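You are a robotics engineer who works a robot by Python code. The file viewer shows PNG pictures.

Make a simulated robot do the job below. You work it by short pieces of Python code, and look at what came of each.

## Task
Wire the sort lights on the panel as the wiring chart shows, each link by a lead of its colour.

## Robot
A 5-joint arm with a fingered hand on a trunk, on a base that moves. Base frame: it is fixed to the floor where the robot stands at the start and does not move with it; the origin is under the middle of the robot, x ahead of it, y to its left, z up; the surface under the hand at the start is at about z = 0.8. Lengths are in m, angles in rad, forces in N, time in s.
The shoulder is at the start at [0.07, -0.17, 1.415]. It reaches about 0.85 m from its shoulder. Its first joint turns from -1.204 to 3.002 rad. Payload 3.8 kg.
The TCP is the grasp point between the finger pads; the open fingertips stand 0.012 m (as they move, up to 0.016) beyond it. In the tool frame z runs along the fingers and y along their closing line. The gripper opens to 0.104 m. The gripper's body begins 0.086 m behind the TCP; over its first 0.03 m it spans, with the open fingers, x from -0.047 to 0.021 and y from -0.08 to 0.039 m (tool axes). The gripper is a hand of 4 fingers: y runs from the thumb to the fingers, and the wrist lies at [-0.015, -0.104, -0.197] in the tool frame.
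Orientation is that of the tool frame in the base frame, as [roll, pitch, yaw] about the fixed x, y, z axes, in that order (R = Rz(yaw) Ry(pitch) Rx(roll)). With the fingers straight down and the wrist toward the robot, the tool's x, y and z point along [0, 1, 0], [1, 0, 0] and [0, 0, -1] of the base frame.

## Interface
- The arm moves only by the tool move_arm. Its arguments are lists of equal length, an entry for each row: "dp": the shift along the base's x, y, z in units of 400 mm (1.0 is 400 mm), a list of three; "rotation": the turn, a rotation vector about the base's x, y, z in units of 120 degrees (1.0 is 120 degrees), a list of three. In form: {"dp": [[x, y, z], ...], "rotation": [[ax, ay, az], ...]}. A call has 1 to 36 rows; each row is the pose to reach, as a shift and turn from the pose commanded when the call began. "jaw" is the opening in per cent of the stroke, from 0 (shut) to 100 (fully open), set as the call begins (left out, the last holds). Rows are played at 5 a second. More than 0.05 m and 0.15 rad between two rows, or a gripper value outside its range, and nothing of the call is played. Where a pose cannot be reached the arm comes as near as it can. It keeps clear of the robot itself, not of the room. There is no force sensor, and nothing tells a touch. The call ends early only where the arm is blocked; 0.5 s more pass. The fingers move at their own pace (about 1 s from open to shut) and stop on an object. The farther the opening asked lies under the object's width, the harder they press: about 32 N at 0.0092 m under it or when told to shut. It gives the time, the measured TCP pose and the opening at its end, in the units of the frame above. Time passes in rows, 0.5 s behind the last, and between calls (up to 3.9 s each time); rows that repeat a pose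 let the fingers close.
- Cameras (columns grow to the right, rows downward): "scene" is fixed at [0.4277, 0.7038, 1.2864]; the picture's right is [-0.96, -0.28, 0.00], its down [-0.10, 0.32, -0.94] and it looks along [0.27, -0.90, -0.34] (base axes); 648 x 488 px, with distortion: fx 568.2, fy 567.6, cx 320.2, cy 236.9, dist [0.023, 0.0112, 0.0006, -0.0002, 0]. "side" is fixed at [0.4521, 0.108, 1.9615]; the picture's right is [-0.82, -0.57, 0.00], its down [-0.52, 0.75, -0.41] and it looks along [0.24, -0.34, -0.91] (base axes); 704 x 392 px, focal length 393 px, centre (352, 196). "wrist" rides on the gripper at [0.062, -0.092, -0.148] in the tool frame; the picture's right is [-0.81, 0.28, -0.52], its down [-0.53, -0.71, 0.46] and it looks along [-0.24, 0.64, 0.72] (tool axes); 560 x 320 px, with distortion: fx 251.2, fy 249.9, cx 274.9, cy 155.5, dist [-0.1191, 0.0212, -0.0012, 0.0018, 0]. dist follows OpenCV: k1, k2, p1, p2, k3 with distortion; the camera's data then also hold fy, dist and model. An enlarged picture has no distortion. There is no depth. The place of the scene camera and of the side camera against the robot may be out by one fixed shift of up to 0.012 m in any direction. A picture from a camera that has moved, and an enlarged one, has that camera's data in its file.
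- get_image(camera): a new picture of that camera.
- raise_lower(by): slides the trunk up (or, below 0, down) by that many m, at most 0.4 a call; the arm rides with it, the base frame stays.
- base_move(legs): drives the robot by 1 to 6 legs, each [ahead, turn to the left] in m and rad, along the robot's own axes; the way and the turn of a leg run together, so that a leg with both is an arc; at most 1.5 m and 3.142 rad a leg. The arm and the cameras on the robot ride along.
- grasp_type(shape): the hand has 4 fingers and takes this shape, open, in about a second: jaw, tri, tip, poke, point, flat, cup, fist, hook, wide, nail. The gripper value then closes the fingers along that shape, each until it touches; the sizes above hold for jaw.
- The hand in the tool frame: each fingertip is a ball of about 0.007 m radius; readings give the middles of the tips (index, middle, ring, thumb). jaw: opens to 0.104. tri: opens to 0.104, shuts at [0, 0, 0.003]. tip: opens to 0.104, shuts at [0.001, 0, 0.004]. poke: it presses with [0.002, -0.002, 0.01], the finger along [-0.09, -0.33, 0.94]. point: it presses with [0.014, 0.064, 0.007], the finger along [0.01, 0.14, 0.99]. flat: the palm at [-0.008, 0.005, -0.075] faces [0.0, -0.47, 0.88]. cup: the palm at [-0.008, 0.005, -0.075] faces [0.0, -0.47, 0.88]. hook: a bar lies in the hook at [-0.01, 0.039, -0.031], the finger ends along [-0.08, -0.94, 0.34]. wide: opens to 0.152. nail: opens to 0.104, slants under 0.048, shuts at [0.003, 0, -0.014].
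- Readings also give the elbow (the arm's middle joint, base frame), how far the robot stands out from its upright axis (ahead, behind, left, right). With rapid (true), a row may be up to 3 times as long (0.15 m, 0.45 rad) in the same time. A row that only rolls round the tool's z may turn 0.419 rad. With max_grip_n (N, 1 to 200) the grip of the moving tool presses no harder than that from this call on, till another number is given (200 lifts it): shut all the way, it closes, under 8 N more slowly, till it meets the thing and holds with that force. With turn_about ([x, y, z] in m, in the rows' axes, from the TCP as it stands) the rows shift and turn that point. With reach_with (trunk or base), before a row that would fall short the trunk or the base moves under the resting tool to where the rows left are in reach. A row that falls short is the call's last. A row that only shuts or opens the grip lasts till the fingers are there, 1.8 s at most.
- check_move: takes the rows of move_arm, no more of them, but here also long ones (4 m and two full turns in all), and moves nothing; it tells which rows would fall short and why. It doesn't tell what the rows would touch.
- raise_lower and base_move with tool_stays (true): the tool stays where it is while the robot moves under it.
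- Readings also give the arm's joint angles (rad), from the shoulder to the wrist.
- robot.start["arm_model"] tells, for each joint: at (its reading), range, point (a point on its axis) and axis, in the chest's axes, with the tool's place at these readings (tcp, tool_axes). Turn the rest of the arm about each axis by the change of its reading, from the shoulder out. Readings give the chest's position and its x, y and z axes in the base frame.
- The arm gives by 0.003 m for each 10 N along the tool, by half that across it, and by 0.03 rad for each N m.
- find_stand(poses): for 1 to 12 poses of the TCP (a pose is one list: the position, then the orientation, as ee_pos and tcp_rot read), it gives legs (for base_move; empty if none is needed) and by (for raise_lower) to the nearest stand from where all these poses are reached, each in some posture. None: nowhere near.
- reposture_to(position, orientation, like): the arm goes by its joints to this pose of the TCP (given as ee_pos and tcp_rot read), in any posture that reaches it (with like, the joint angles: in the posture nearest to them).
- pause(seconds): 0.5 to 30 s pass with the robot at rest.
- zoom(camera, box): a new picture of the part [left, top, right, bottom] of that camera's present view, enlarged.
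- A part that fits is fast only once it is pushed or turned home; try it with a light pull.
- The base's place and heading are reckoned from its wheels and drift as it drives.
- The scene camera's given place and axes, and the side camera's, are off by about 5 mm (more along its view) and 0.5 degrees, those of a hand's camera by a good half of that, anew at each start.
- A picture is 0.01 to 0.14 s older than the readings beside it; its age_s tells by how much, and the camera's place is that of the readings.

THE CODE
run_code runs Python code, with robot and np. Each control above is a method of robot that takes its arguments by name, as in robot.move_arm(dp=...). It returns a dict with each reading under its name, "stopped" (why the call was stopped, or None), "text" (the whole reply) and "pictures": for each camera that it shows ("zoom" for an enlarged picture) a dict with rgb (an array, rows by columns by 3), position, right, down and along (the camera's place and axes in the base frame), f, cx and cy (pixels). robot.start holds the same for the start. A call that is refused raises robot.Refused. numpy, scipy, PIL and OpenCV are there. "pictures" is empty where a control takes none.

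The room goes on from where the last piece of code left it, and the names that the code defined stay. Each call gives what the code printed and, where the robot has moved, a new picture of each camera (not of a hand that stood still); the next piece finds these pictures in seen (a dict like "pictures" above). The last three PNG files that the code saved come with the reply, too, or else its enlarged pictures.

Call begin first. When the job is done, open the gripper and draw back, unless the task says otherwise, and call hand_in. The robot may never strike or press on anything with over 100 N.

Request:
begin()

```text
The code runs in /workdir/runs/start0.
time_s: 0.0
ee_pos: [0.3974, -0.3016, 1.0627]
tcp_rot: [-3.141, 0.001, 1.572]
grip_width: 0.1037
shape: jaw
fingertips: [[0.0054, 0.0585, 0.0028], [-0.0108, 0.0583, 0.0043], [-0.0283, 0.0594, 0.0002], [-0.0002, -0.0584, 0.0023]]
joint angles: [-0.925, 2.103, 0.0, 2.316, 0.0, -0.745, 2.103]
elbow: [0.2239, -0.4626, 1.4958]
trunk travel left (down, up): [-0.867, 0.073]
robot x, y, heading: [-0.0011, -0.0013, 0.001]
stands out: [0.474, 0.272, 0.309, 0.543]
chest position: [0.0001, -0.0003, 1.4156]
chest axes: [[1.0, 0.0, 0.0], [0.0, 1.0, 0.0002], [0.0, -0.0002, 1.0]]
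at 0 s; pictures: scene, wrist, side
```

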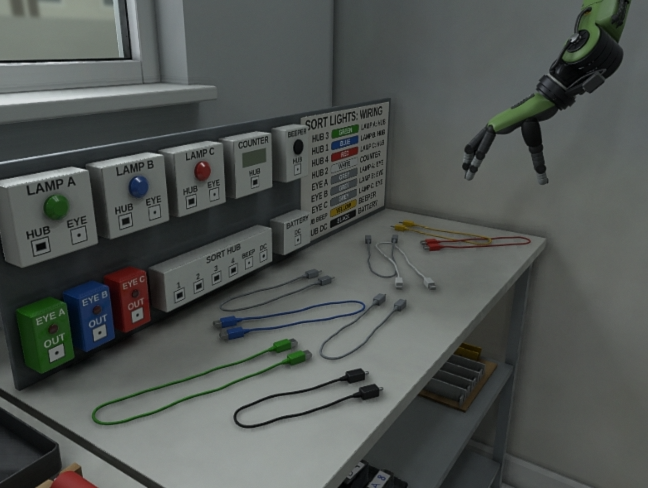

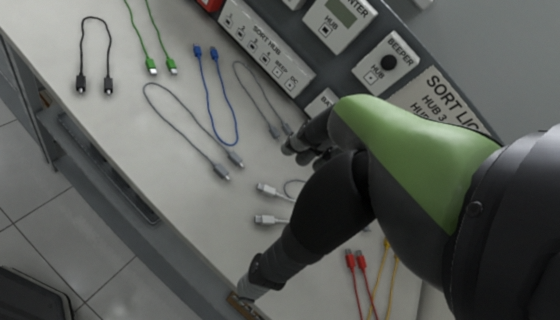

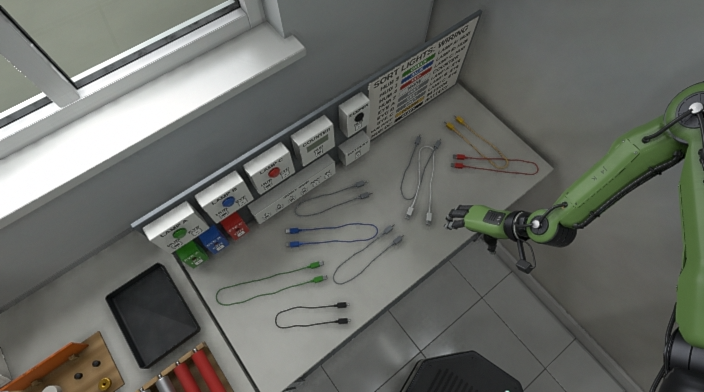

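```python
print(robot.start.keys())
print(robot.start['arm_model'])
import PIL.Image as Im
def sv(r,name,key='zoom'):
    Im.fromarray(np.asarray(r['pictures'][key]['rgb']).astype(np.uint8)).save(name)
r=robot.zoom(camera='scene',box=[290,90,400,250]); sv(r,'a.png'); print({k:v for k,v in r['pictures']['zoom'].items() if k!='rgb'}, r['pictures']['zoom']['rgb'].shape)
r=robot.zoom(camera='scene',box=[140,200,320,330]); sv(r,'b.png')
r=robot.zoom(camera='scene',box=[0,140,230,390]); sv(r,'c.png')
print(r['text'])
```

```text
dict_keys(['stopped', 'text', 'time_s', 'ee_pos', 'tcp_rot', 'grip_width', 'shape', 'fingertips', 'joint angles', 'elbow', 'trunk travel left (down, up)', 'robot x, y, heading', 'stands out', 'chest position', 'chest axes', 'pictures', 'arm_model'])
{'at': [-0.92502, 2.10312, 0.0, 2.31692, 0.0, -0.74595, 2.10312], 'range': [[-1.15192, 2.96706], [-0.40143, 2.56563], [0.0, 0.0], [0.03491, 2.51327], [0.0, 0.0], [-2.00713, 2.00713], [-3.00197, 3.00197]], 'point': [[0.0699, -0.1001, 0.0001], [0.0699, -0.1692, 0.0001], [0.1112, -0.257, 0.0312], [0.2254, -0.4618, 0.0802], [0.2615, -0.4275, -0.0012], [0.2936, -0.3148, -0.1542], [0.3267, -0.3148, -0.1982]], 'axis': [[0.0, -1.0, 0.0002], [-0.6019, 0.0002, 0.7986], [0.0, 0.0, 0.0], [0.6881, 0.5077, 0.5185], [0.0, 0.0, 0.0], [0.6881, 0.5077, 0.5185], [0.6018, 0.0, -0.7986]], 'slides': [False, False, False, False, False, False, False], 'tcp': [0.3981, -0.2998, -0.3515], 'tool_axes': [[-0.0002, 1.0, -0.0001], [1.0, 0.0002, 0.0], [0.0, -0.0001, -1.0]]}
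{'position': array([0.4277, 0.7038, 1.2864]), 'right': array([-0.9586, -0.2847,  0.    ]), 'down': array([-0.0955,  0.3214, -0.9421]), 'along': array([ 0.2682, -0.9031, -0.3353]), 'f': 1732.0, 'cx': 248.4, 'cy': 447.6, 'age_s': 0.033} (488, 648, 3)
1.95 times; it has an f, cx and cy of its own
at 0 s; pictures: a.png, b.png, c.png
```

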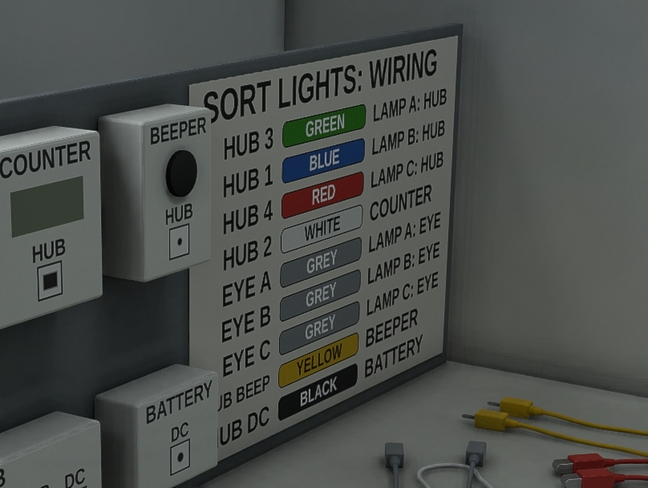

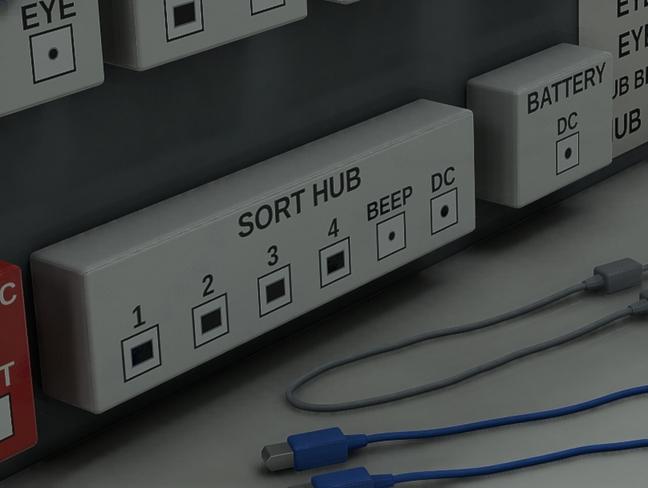

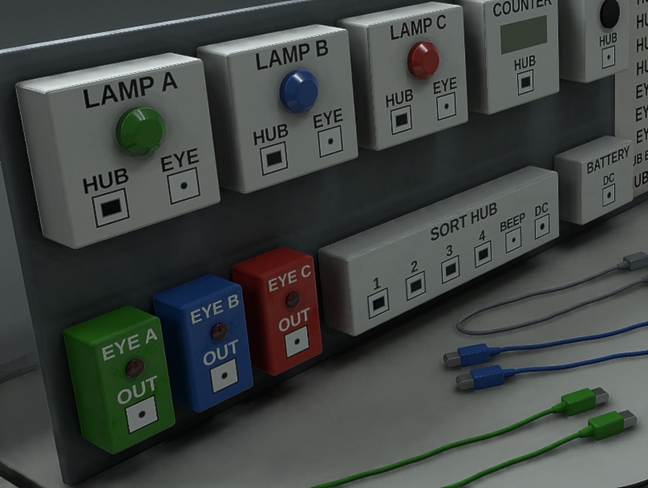

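```python
import time
r=robot.zoom(camera='scene',box=[195,305,335,385]); sv(r,'a.png')
r=robot.zoom(camera='scene',box=[290,255,420,325]); sv(r,'b.png')
r=robot.zoom(camera='scene',box=[355,210,465,300]); sv(r,'c.png')
```

```text
at 0 s; pictures: a.png, b.png, c.png
```

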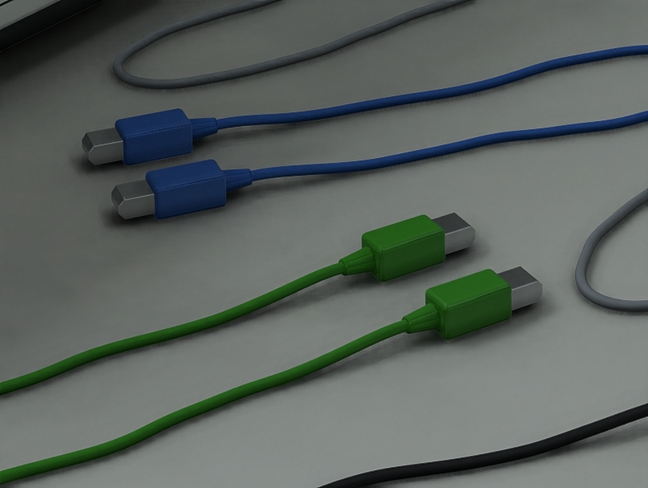

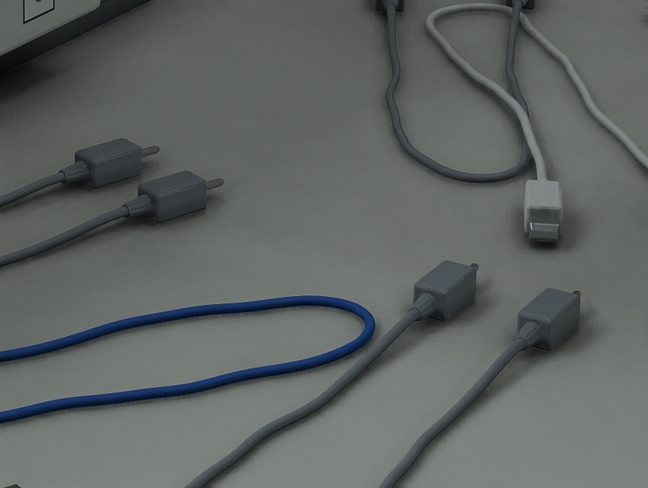

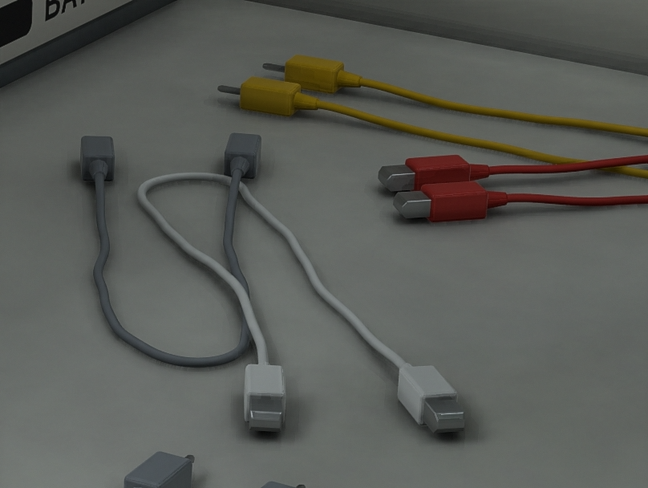

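```python
r=robot.zoom(camera='scene',box=[310,345,410,420]); sv(r,'a.png')
r=robot.zoom(camera='side',box=[200,170,420,340]); sv(r,'b.png')
r=robot.zoom(camera='side',box=[380,100,560,240]); sv(r,'c.png')
```

```text
at 0 s; pictures: a.png, b.png, c.png
```

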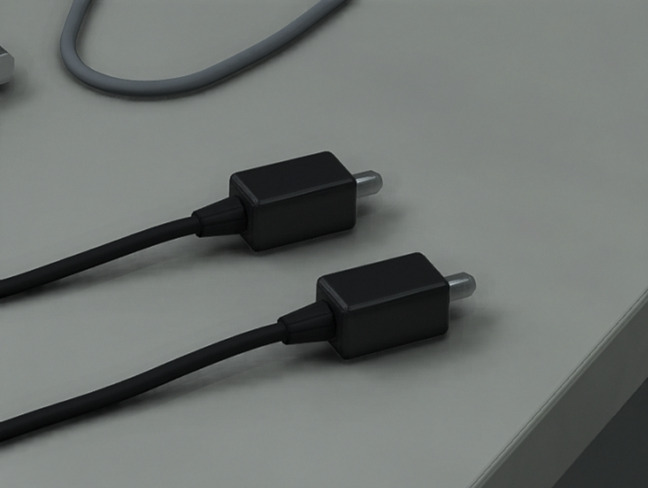

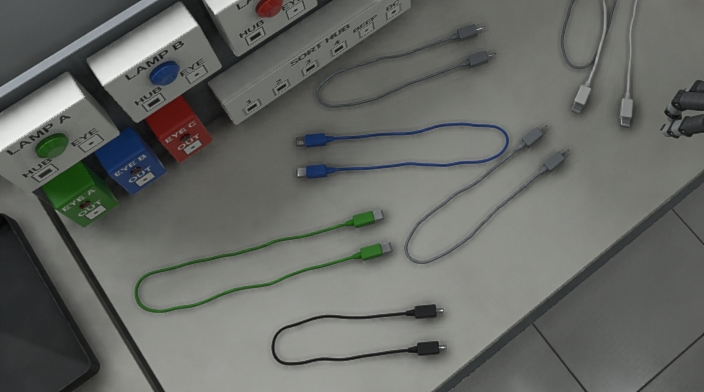

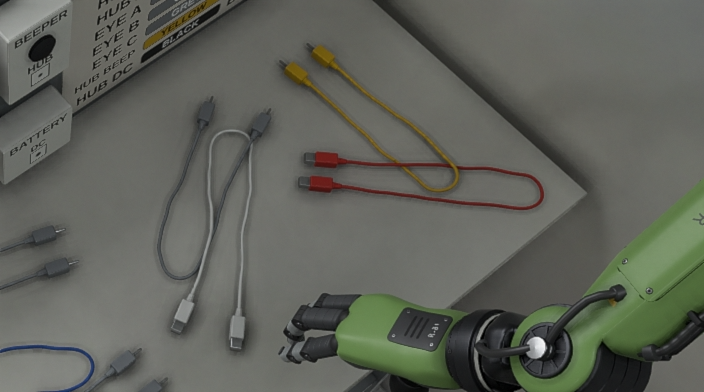

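```python
import cv2, pickle
def Z(cam,box,name=None):
    r=robot.zoom(camera=cam,box=[float(b) for b in box]); p=r['pictures']['zoom']
    if name: Im.fromarray(np.asarray(p['rgb']).astype(np.uint8)).save(name)
    return p
def meta(p): return {k:v for k,v in p.items() if k!='rgb'}
for c in ['scene','side','wrist']: print(c,meta(robot.start['pictures'][c]))
s1=Z('side',[140,190,260,270],'a.png'); print(meta(s1))
s2=Z('side',[240,140,360,230],'b.png')
s3=Z('side',[280,85,400,175],'c.png')
```

```text
scene {'position': array([0.4277, 0.7038, 1.2864]), 'right': array([-0.9586, -0.2847,  0.    ]), 'down': array([-0.0955,  0.3214, -0.9421]), 'along': array([ 0.2682, -0.9031, -0.3353]), 'f': 568.2, 'cx': 320.2, 'cy': 236.9, 'fy': 567.6, 'dist': array([ 0.023 ,  0.0112,  0.0006, -0.0002,  0.    ]), 'model': 'radial', 'age_s': 0.033}
side {'position': array([0.4521, 0.108 , 1.9615]), 'right': array([-0.8205, -0.5716,  0.    ]), 'down': array([-0.5202,  0.7468, -0.4142]), 'along': array([ 0.2368, -0.3399, -0.9102]), 'f': 392.7, 'cx': 352.0, 'cy': 196.0, 'age_s': 0.02}
wrist {'position': array([ 0.3055, -0.2386,  1.2114]), 'right': array([ 0.2748, -0.8111,  0.5163]), 'down': array([-0.7132, -0.5321, -0.4563]), 'along': array([ 0.6448, -0.2429, -0.7247]), 'f': 251.2, 'cx': 274.9, 'cy': 155.5, 'fy': 249.9, 'dist': array([-0.1191,  0.0212, -0.0012,  0.0018,  0.    ]), 'model': 'radial', 'age_s': 0.027}
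{'position': array([0.4521, 0.108 , 1.9615]), 'right': array([-0.8205, -0.5716,  0.    ]), 'down': array([-0.5202,  0.7468, -0.4142]), 'along': array([ 0.2368, -0.3399, -0.9102]), 'f': 1924.0, 'cx': 1096.8, 'cy': 29.4, 'age_s': 0.02}
at 0 s; pictures: a.png, b.png, c.png
```

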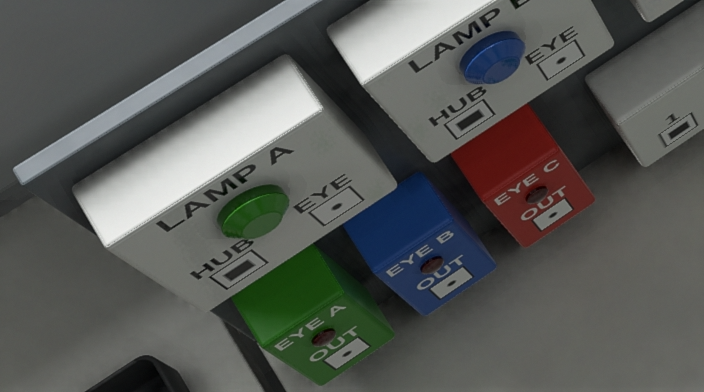

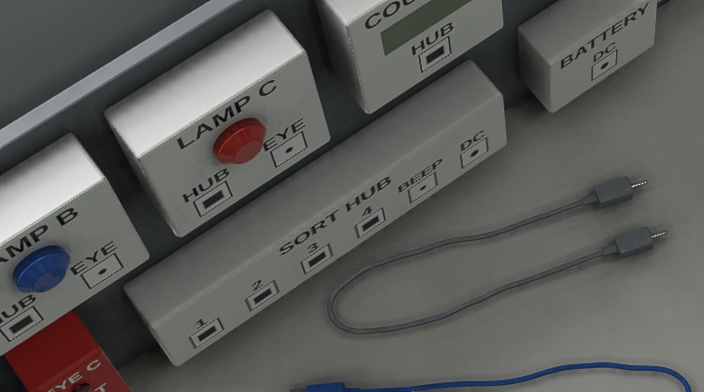

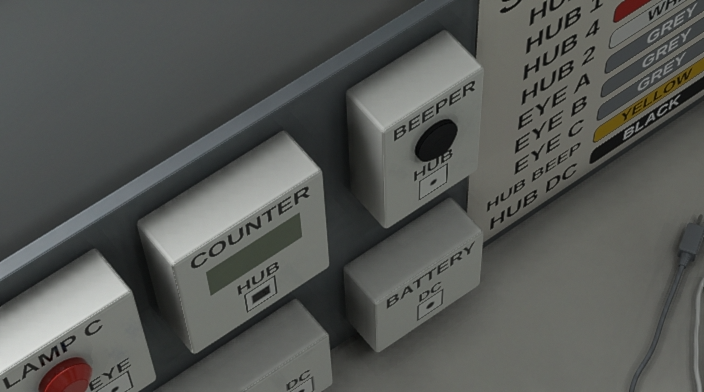

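```python
from scipy.spatial.transform import Rotation as Rot
from scipy.optimize import least_squares
np.set_printoptions(precision=4,suppress=True,linewidth=160)
def ray(p,uv):
    u,v=uv; fy=p.get('fy',p['f'])
    if 'dist' in p:
        K=np.array([[p['f'],0,p['cx']],[0,fy,p['cy']],[0,0,1]])
        x,y=cv2.undistortPointsIter(np.array([[[u,v]]],float),K,np.array(p['dist']),None,None,(3,50,1e-9))[0,0]
    else: x,y=(u-p['cx'])/p['f'],(v-p['cy'])/fy
    d=x*np.array(p['right'])+y*np.array(p['down'])+np.array(p['along'])
    return np.array(p['position']),d/np.linalg.norm(d)
def proj(p,X):
    X=np.asarray(X,float); d=X-np.array(p['position'])
    M=np.array([p['right'],p['down'],p['along']]).T
    c=d@np.linalg.inv(M).T
    x=c[...,0]/c[...,2]; y=c[...,1]/c[...,2]
    if 'dist' in p:
        k1,k2,p1,p2,k3=p['dist']; r2=x*x+y*y; s=1+k1*r2+k2*r2*r2+k3*r2**3
        x,y=x*s+2*p1*x*y+p2*(r2+2*x*x), y*s+p1*(r2+2*y*y)+2*p2*x*y
    return np.stack([p['cx']+p['f']*x,p['cy']+p.get('fy',p['f'])*y],-1)
def tri(*obs):
    A=np.zeros((3,3));b=np.zeros(3);rs=[]
    for p,uv in obs:
        o,d=ray(p,uv);M=np.eye(3)-np.outer(d,d);A+=M;b+=M@o;rs.append((o,M))
    X=np.linalg.solve(A,b)
    return X,max(np.linalg.norm(M@(X-o)) for o,M in rs)
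def onplane(p,uv,ax,val):
    o,d=ray(p,uv); return o+d*(val-o[ax])/d[ax]
cb=Z('scene',[140,200,320,330]); cc=Z('scene',[0,140,230,390]); ca=Z('scene',[290,90,400,250])
ob={'LA_hub':((cc,(110.5,207.5)),(s1,(240,269))),'LA_eye':((cc,(184,185)),(s1,(337,206))),
'LB_hub':((cc,(274,158)),(s1,(470,121))),'LB_eye':((cc,(331,141)),(s1,(561,60))),
'LC_hub':((cc,(401,120)),(s2,(213,199))),'LC_eye':((cc,(446,106)),(s2,(289,150))),
'CNT':((ca,(50,281)),(s3,(261,294))),'BEEPER':((ca,(179,241.5)),(s3,(434,182))),
'EA':((cc,(141.5,414)),(s1,(347,353))),'EB':((cc,(224.5,375)),(s1,(451,283))),'EC':((cc,(297.5,341)),(s1,(553,214))),
'H1':((cb,(142,353)),(s2,(206,331))),'H2':((cb,(211,321)),(s2,(262,294))),'H3':((cb,(275,290)),(s2,(317,258))),'H4':((cb,(335,262)),(s2,(370,222))),
'HBEEP':((cb,(391.5,236)),(s2,(423,187))),'HDC':((cb,(444,211)),(s2,(474,153))),'BAT':((cb,(568,153)),(s3,(430,305)))}
S0={}
for k,o in ob.items():
    X,e=tri(*o);S0[k]=X;print(k,X,round(e,4))
```

```text
LA_hub [0.987  0.1187 1.0147] 0.006
LA_eye [0.9697 0.0651 1.0151] 0.0055
LB_hub [ 0.9454 -0.01    1.0148] 0.0053
LB_eye [ 0.929  -0.0647  1.0144] 0.0048
LC_hub [ 0.9059 -0.1407  1.0135] 0.0049
LC_eye [ 0.8887 -0.1941  1.0137] 0.0048
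CNT [ 0.8553 -0.3025  1.0126] 0.0044
BEEPER [ 0.8132 -0.4374  1.0119] 0.0046
EA [0.9893 0.1207 0.8521] 0.0064
EB [0.9678 0.0535 0.8524] 0.0058
EC [ 0.9469 -0.0145  0.8517] 0.0056
H1 [ 0.9211 -0.1019  0.8506] 0.005
H2 [ 0.907  -0.1462  0.8503] 0.005
H3 [ 0.8926 -0.19    0.8508] 0.0052
H4 [ 0.8788 -0.2342  0.8505] 0.005
HBEEP [ 0.8647 -0.2786  0.8501] 0.005
HDC [ 0.8507 -0.3221  0.8503] 0.005
BAT [ 0.8144 -0.4381  0.8496] 0.0048
at 0 s; pictures: 014_zoom.png, 015_zoom.png, 016_zoom.png
```

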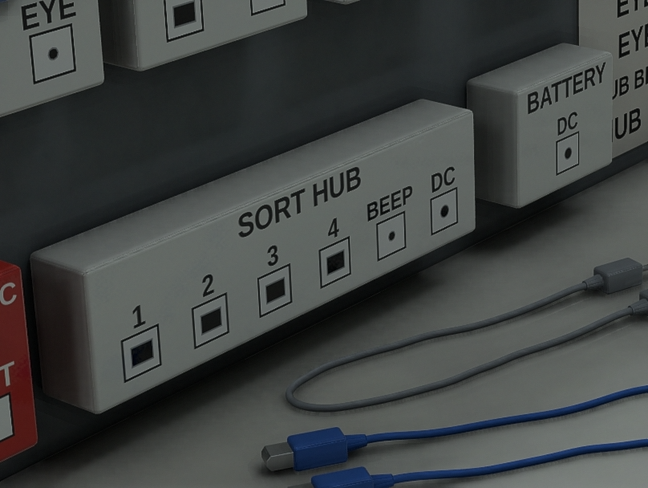

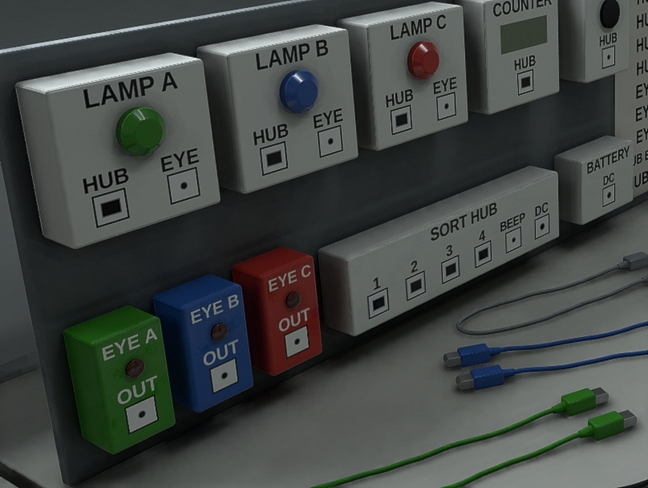

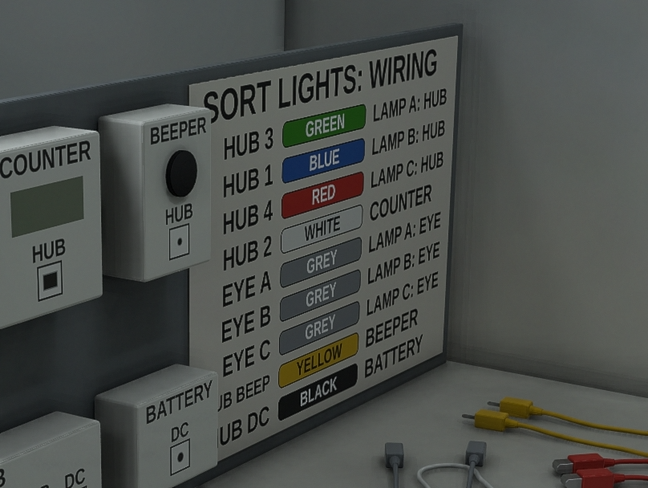

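```python
P0=robot.start['pictures']
for a,b in [((546,238),(553,169)),((386,209),(459,84))]:
    print(tri((P0['scene'],a),(P0['side'],b)))
def ortho(p,z,x0,x1,y0,y1,res=0.001,R=np.eye(3),O=np.zeros(3)):
    xs=np.arange(x1,x0,-res); ys=np.arange(y1,y0,-res)
    X,Y=np.meshgrid(xs,ys,indexing='ij')
    Pt=np.stack([X,Y,np.full_like(X,z)],-1)@R.T+O
    uv=proj(p,Pt).astype(np.float32)
    return cv2.remap(np.asarray(p['rgb']).astype(np.uint8),uv[...,0],uv[...,1],cv2.INTER_CUBIC)
im=ortho(P0['side'],0.795,-0.3,1.3,-1.1,0.7,0.002)
for x in np.arange(-0.2,1.3,0.2):
    cv2.line(im,(0,int((1.3-x)/.002)),(900,int((1.3-x)/.002)),(255,255,0),1); cv2.putText(im,'%.1f'%x,(0,int((1.3-x)/.002)),0,.5,(255,255,0))
for y in np.arange(-1.0,.7,0.2):
    cv2.line(im,(int((.7-y)/.002),0),(int((.7-y)/.002),900),(255,255,0),1); cv2.putText(im,'%.1f'%y,(int((.7-y)/.002),15),0,.5,(255,255,0))
Im.fromarray(im).save('a.png')
Z('side',[330,250,704,392],'b.png')
Z('scene',[324,240,648,488],'c.png')
```

```text
(array([ 0.2589, -0.8033,  0.7863]), np.float64(0.0032241637346946983))
(array([ 0.6998, -0.9428,  0.7863]), np.float64(0.007903647308479698))
at 0 s; pictures: a.png, b.png, c.png
```

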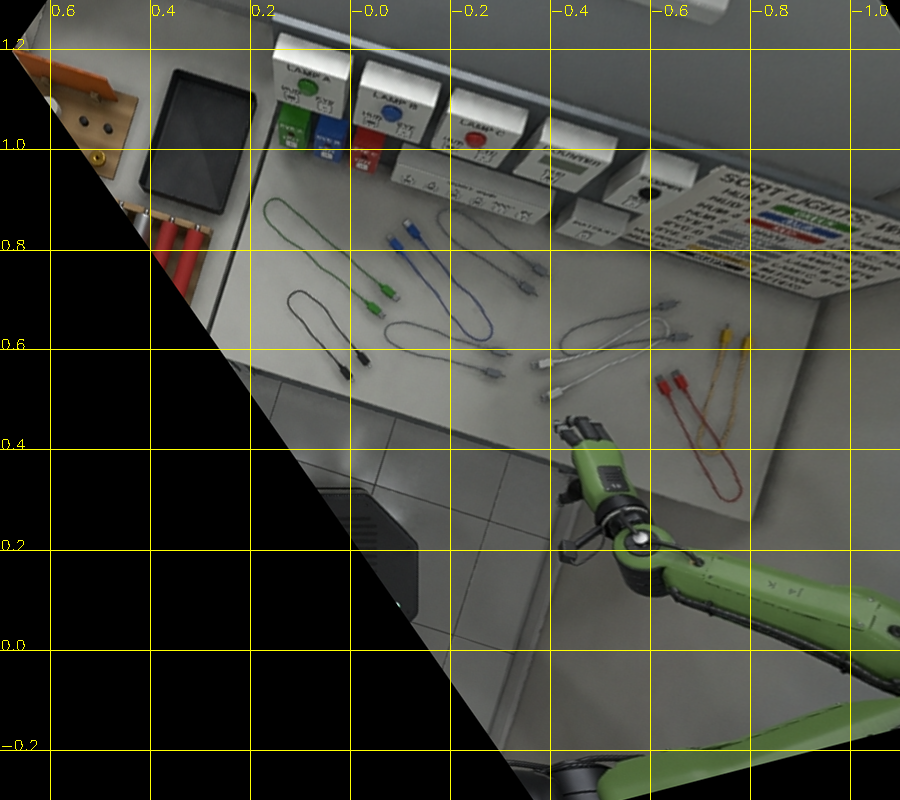

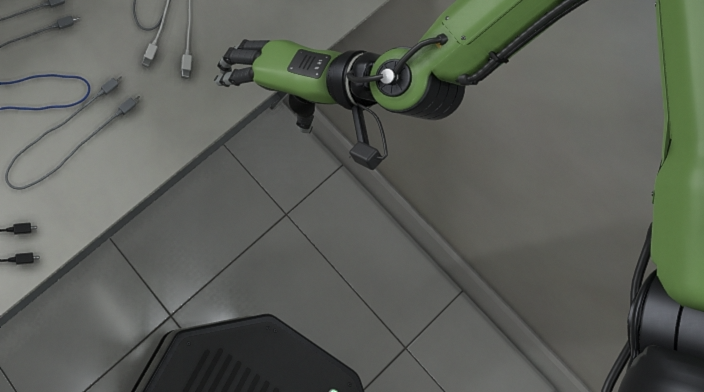

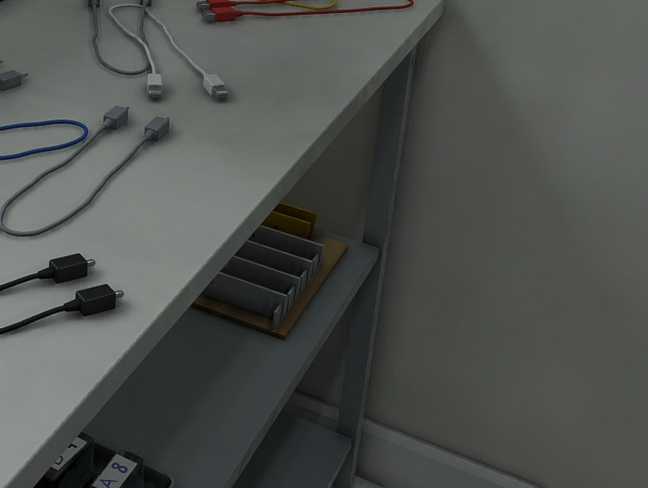

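```python
def jaw(v,n=1,**k): return robot.move_arm(dp=[[0,0,0]]*n,rotation=[[0,0,0]]*n,jaw=v,**k)
ims=[]
for sh in ['tip','tri','nail']:
    r=robot.grasp_type(shape=sh); print(sh,r['grip_width'],r['fingertips'])
    for v in [35,14]:
        r=jaw(v); print(v,r['grip_width'],r['fingertips'])
    a=Z('scene',[430,80,590,200]); b=robot.get_image(camera='wrist')['pictures']['wrist']
    im=np.zeros((488,648+560,3),np.uint8); im[:,:648]=a['rgb']; im[:320,648:]=b['rgb']
    Im.fromarray(im).save(sh+'.png')
print(r['text'])
```

```text
tip 0.1029 [[0.0013, 0.0582, 0.0029], [-0.0091, -0.0044, -0.0418], [-0.0246, -0.0071, -0.0496], [-0.0002, -0.0584, 0.0023]]
35 0.0335 [[0.0007, 0.0254, 0.004], [-0.0104, -0.0043, -0.0464], [-0.025, -0.0069, -0.0553], [-0.0004, -0.0261, 0.0033]]
14 0.0109 [[0.0007, 0.0124, 0.0041], [-0.0082, -0.0045, -0.0484], [-0.025, -0.0069, -0.0553], [0.0001, -0.0146, 0.0025]]
tri 0.0934 [[0.007, 0.0582, 0.0029], [-0.0088, 0.0532, 0.0044], [-0.025, -0.0069, -0.0553], [-0.0002, -0.0591, 0.0023]]
35 0.0336 [[0.0093, 0.0252, 0.004], [-0.0091, 0.0248, 0.0039], [-0.025, -0.0069, -0.0553], [-0.0003, -0.0267, 0.0026]]
14 0.0142 [[0.0094, 0.0139, 0.0039], [-0.0094, 0.0135, 0.0041], [-0.0245, -0.0074, -0.0556], [-0.0001, -0.0149, 0.0026]]
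nail 0.099 [[0.001, 0.0565, 0.0028], [-0.0086, -0.0049, -0.0434], [-0.0253, -0.0068, -0.0542], [0.0005, -0.06, 0.0011]]
35 0.036 [[0.0019, 0.0252, -0.0147], [-0.0096, -0.0043, -0.048], [-0.0253, -0.0068, -0.0559], [0.0015, -0.0242, -0.0146]]
14 0.0135 [[0.0027, 0.0145, -0.0136], [-0.0094, -0.0039, -0.0469], [-0.0253, -0.0068, -0.0559], [0.0032, -0.0142, -0.0153]]
time_s: 12.4
ee_pos: [0.3973, -0.3016, 1.0627]
tcp_rot: [-3.141, 0.001, 1.572]
grip_width: 0.0135
shape: nail
fingertips: [[0.0027, 0.0145, -0.0136], [-0.0094, -0.0039, -0.0469], [-0.0253, -0.0068, -0.0559], [0.0032, -0.0142, -0.0153]]
joint angles: [-0.925, 2.103, 0.0, 2.316, 0.0, -0.745, 2.103]
elbow: [0.2239, -0.4626, 1.4958]
joints allow a turn about the tool's z of: [0.0, 0.0]
trunk travel left (down, up): [-0.867, 0.073]
robot x, y, heading: [-0.0011, -0.0013, 0.001]
stands out: [0.455, 0.272, 0.309, 0.543]
chest position: [-0.0, -0.0003, 1.4156]
chest axes: [[1.0, 0.0, 0.0], [0.0, 1.0, 0.0002], [0.0, -0.0002, 1.0]]
at 12 s; pictures: scene, wrist, side, tip.png, tri.png, nail.png
```

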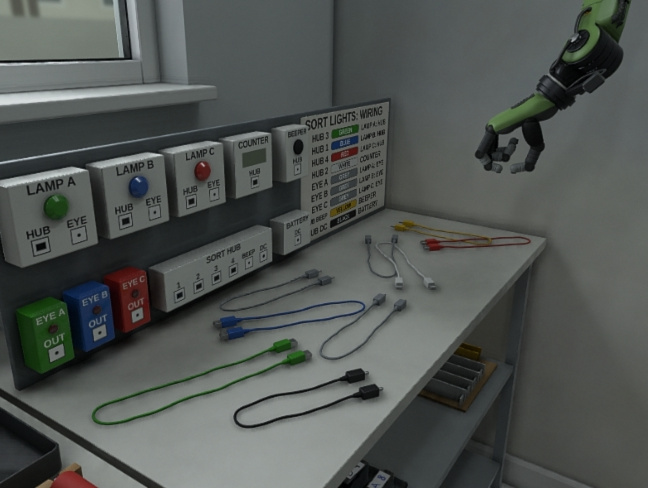

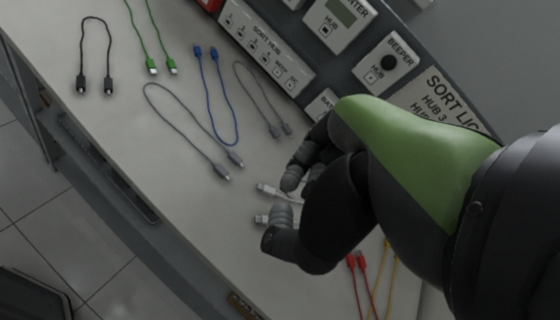

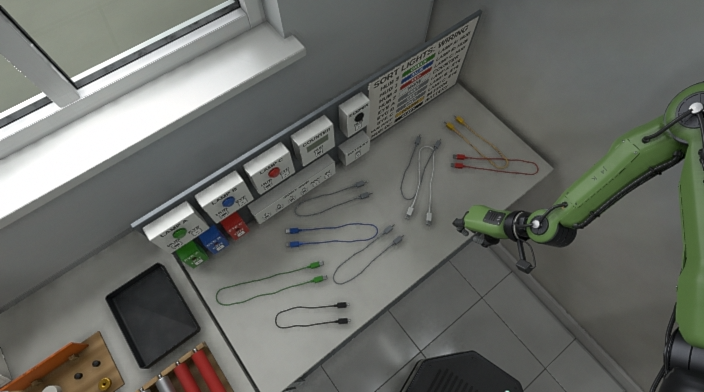

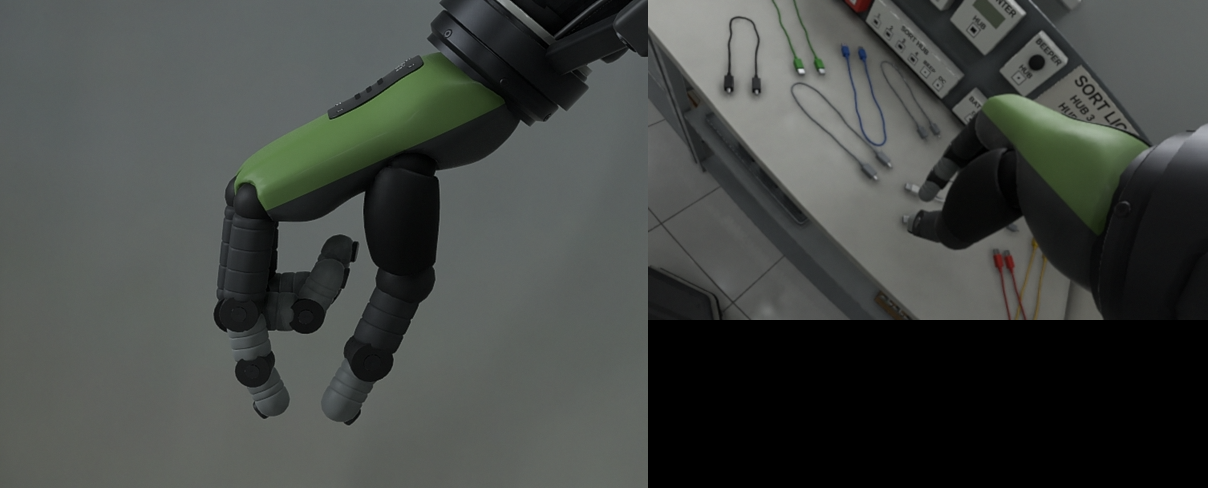

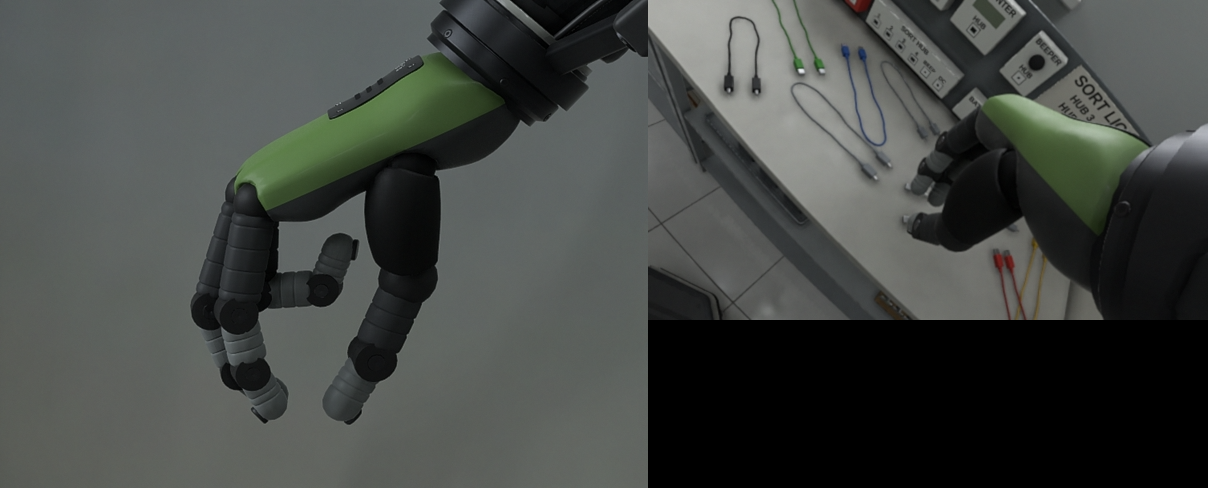

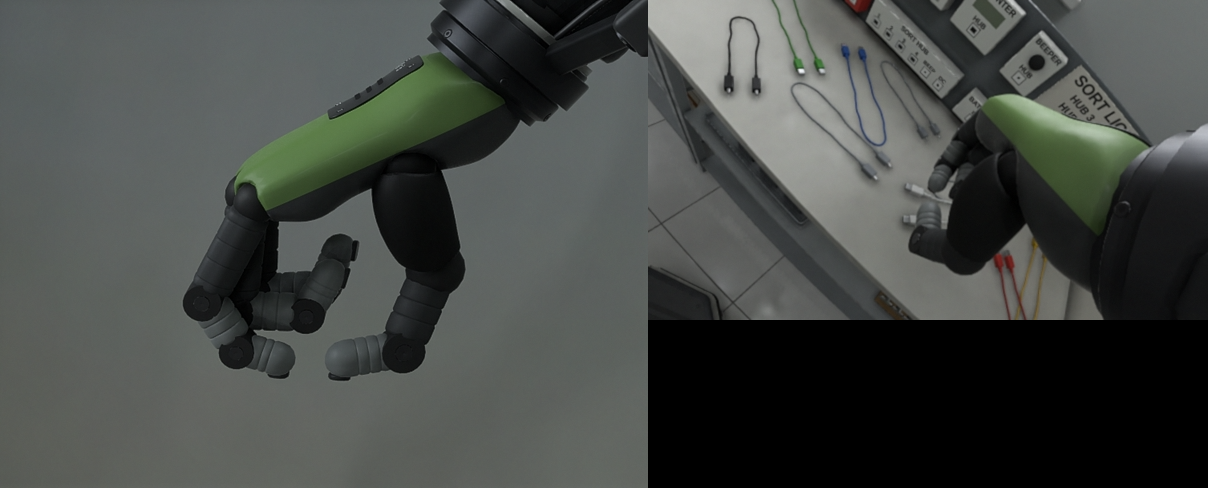

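```python
AM=robot.start['arm_model']
Q0=np.array(AM['at']);PT=np.array(AM['point']);AX=np.array(AM['axis']);RNG=np.array(AM['range'])
JI=[0,1,3,5,6]
print(AM['tool_axes'])
def rv(v): return Rot.from_rotvec(v).as_matrix()
def rod(a,th):
    K=np.array([[0,-a[2],a[1]],[a[2],0,-a[0]],[-a[1],a[0],0]]);return np.eye(3)+np.sin(th)*K+(1-np.cos(th))*K@K
AXN=[a/np.linalg.norm(a) if np.linalg.norm(a)>0 else a for a in AX]
RT0=np.array(AM['tool_axes']).T
def fk(q7):
    R=np.eye(3);p=np.zeros(3);pts={}
    for j in JI:
        pts[j]=R@PT[j]+p
        Rj=rod(AXN[j],q7[j]-Q0[j]); p=p+R@(PT[j]-Rj@PT[j]); R=R@Rj
    return R@np.array(AM['tcp'])+p,R@RT0,pts
p,R,pts=fk(np.zeros(7));print(p,R,pts)
for j in JI: print(j,pts[j])
p,R,pts=fk(Q0); print(R.T@(pts[5]-p),R.T@(pts[6]-p),R.T@AXN[6])
print(np.linalg.norm(pts[3]-pts[1]),np.linalg.norm(pts[5]-pts[3]))
robot.grasp_type(shape='tip')
k1=Z('scene',[300,330,408,411],'a.png')
k2=Z('side',[265,255,382,320],'b.png')
k3=Z('side',[255,290,372,355],'c.png')
```

```text
[[-0.0002, 1.0, -0.0001], [1.0, 0.0002, 0.0], [0.0, -0.0001, -1.0]]
[ 0.0349 -0.1544 -0.8434] [[-0.      0.7987 -0.6017]
 [ 1.     -0.0001 -0.0002]
 [-0.0002 -0.6017 -0.7987]] {0: array([ 0.0699, -0.1001,  0.0001]), 1: array([ 0.0699, -0.1692,  0.0001]), 3: array([ 0.0996, -0.1693, -0.3395]), 5: array([ 0.0701, -0.1694, -0.6229]), 6: array([ 0.0701, -0.1693, -0.678 ])}
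0 [ 0.0699 -0.1001  0.0001]
1 [ 0.0699 -0.1692  0.0001]
3 [ 0.0996 -0.1693 -0.3395]
5 [ 0.0701 -0.1694 -0.6229]
6 [ 0.0701 -0.1693 -0.678 ]
[-0.015  -0.1045 -0.1973] [-0.015  -0.0714 -0.1533] [-0.      0.6018  0.7986]
0.3408973745865462 0.2849624536671454
at 14 s; pictures: scene, wrist, side, a.png, b.png, c.png
```

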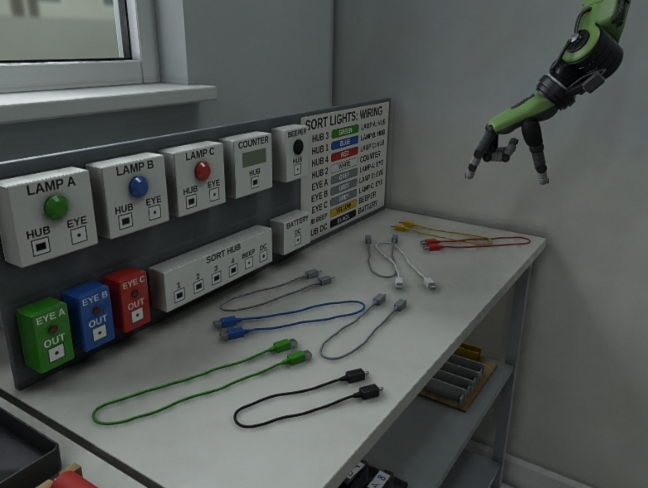

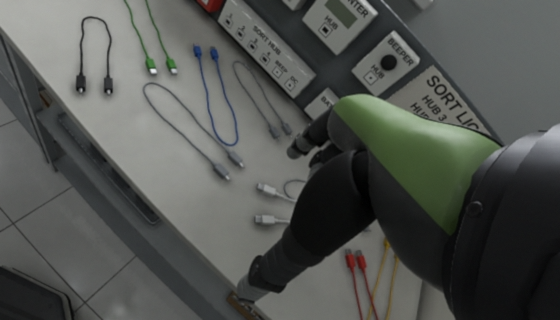

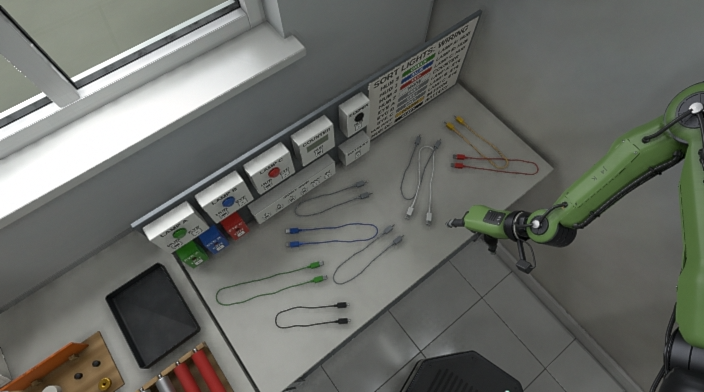

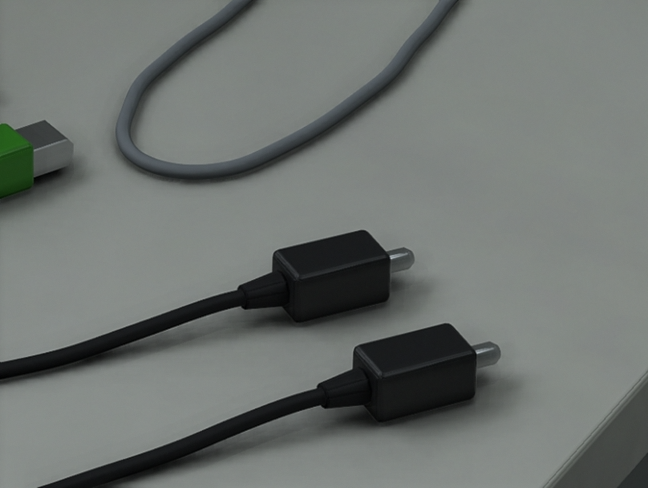

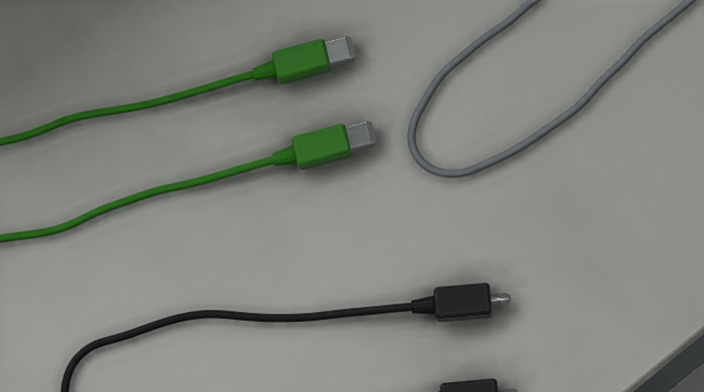

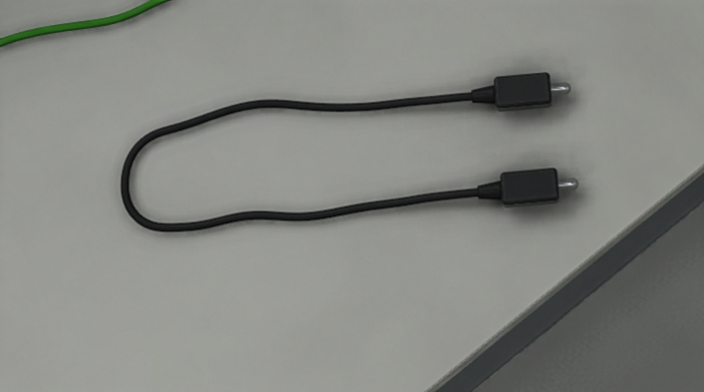

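```python
lib=r'''
import numpy as np, cv2
from scipy.spatial.transform import Rotation as Rot
def Rx(a): c,s=np.cos(a),np.sin(a); return np.array([[1,0,0],[0,c,-s],[0,s,c]])
def Ry(a): c,s=np.cos(a),np.sin(a); return np.array([[c,0,s],[0,1,0],[-s,0,c]])
def Rz(a): c,s=np.cos(a),np.sin(a); return np.array([[c,-s,0],[s,c,0],[0,0,1]])
'''
exec(lib)
p,R,pts=fk(np.zeros(7))
# axes at zero
def axes(q7):
    R=np.eye(3);o={}
    for j in JI:
        o[j]=R@AXN[j];R=R@rod(AXN[j],q7[j]-Q0[j])
    return o
print(axes(np.zeros(7)))
```

```text
{0: array([ 0.    , -1.    ,  0.0002]), 1: array([-1.    ,  0.    , -0.0001]), 3: array([-0.    , -1.    ,  0.0002]), 5: array([-0.    , -1.    ,  0.0002]), 6: array([ 0.0001, -0.0003, -1.    ])}
at 14 s; pictures: none, as the robot has not moved
```

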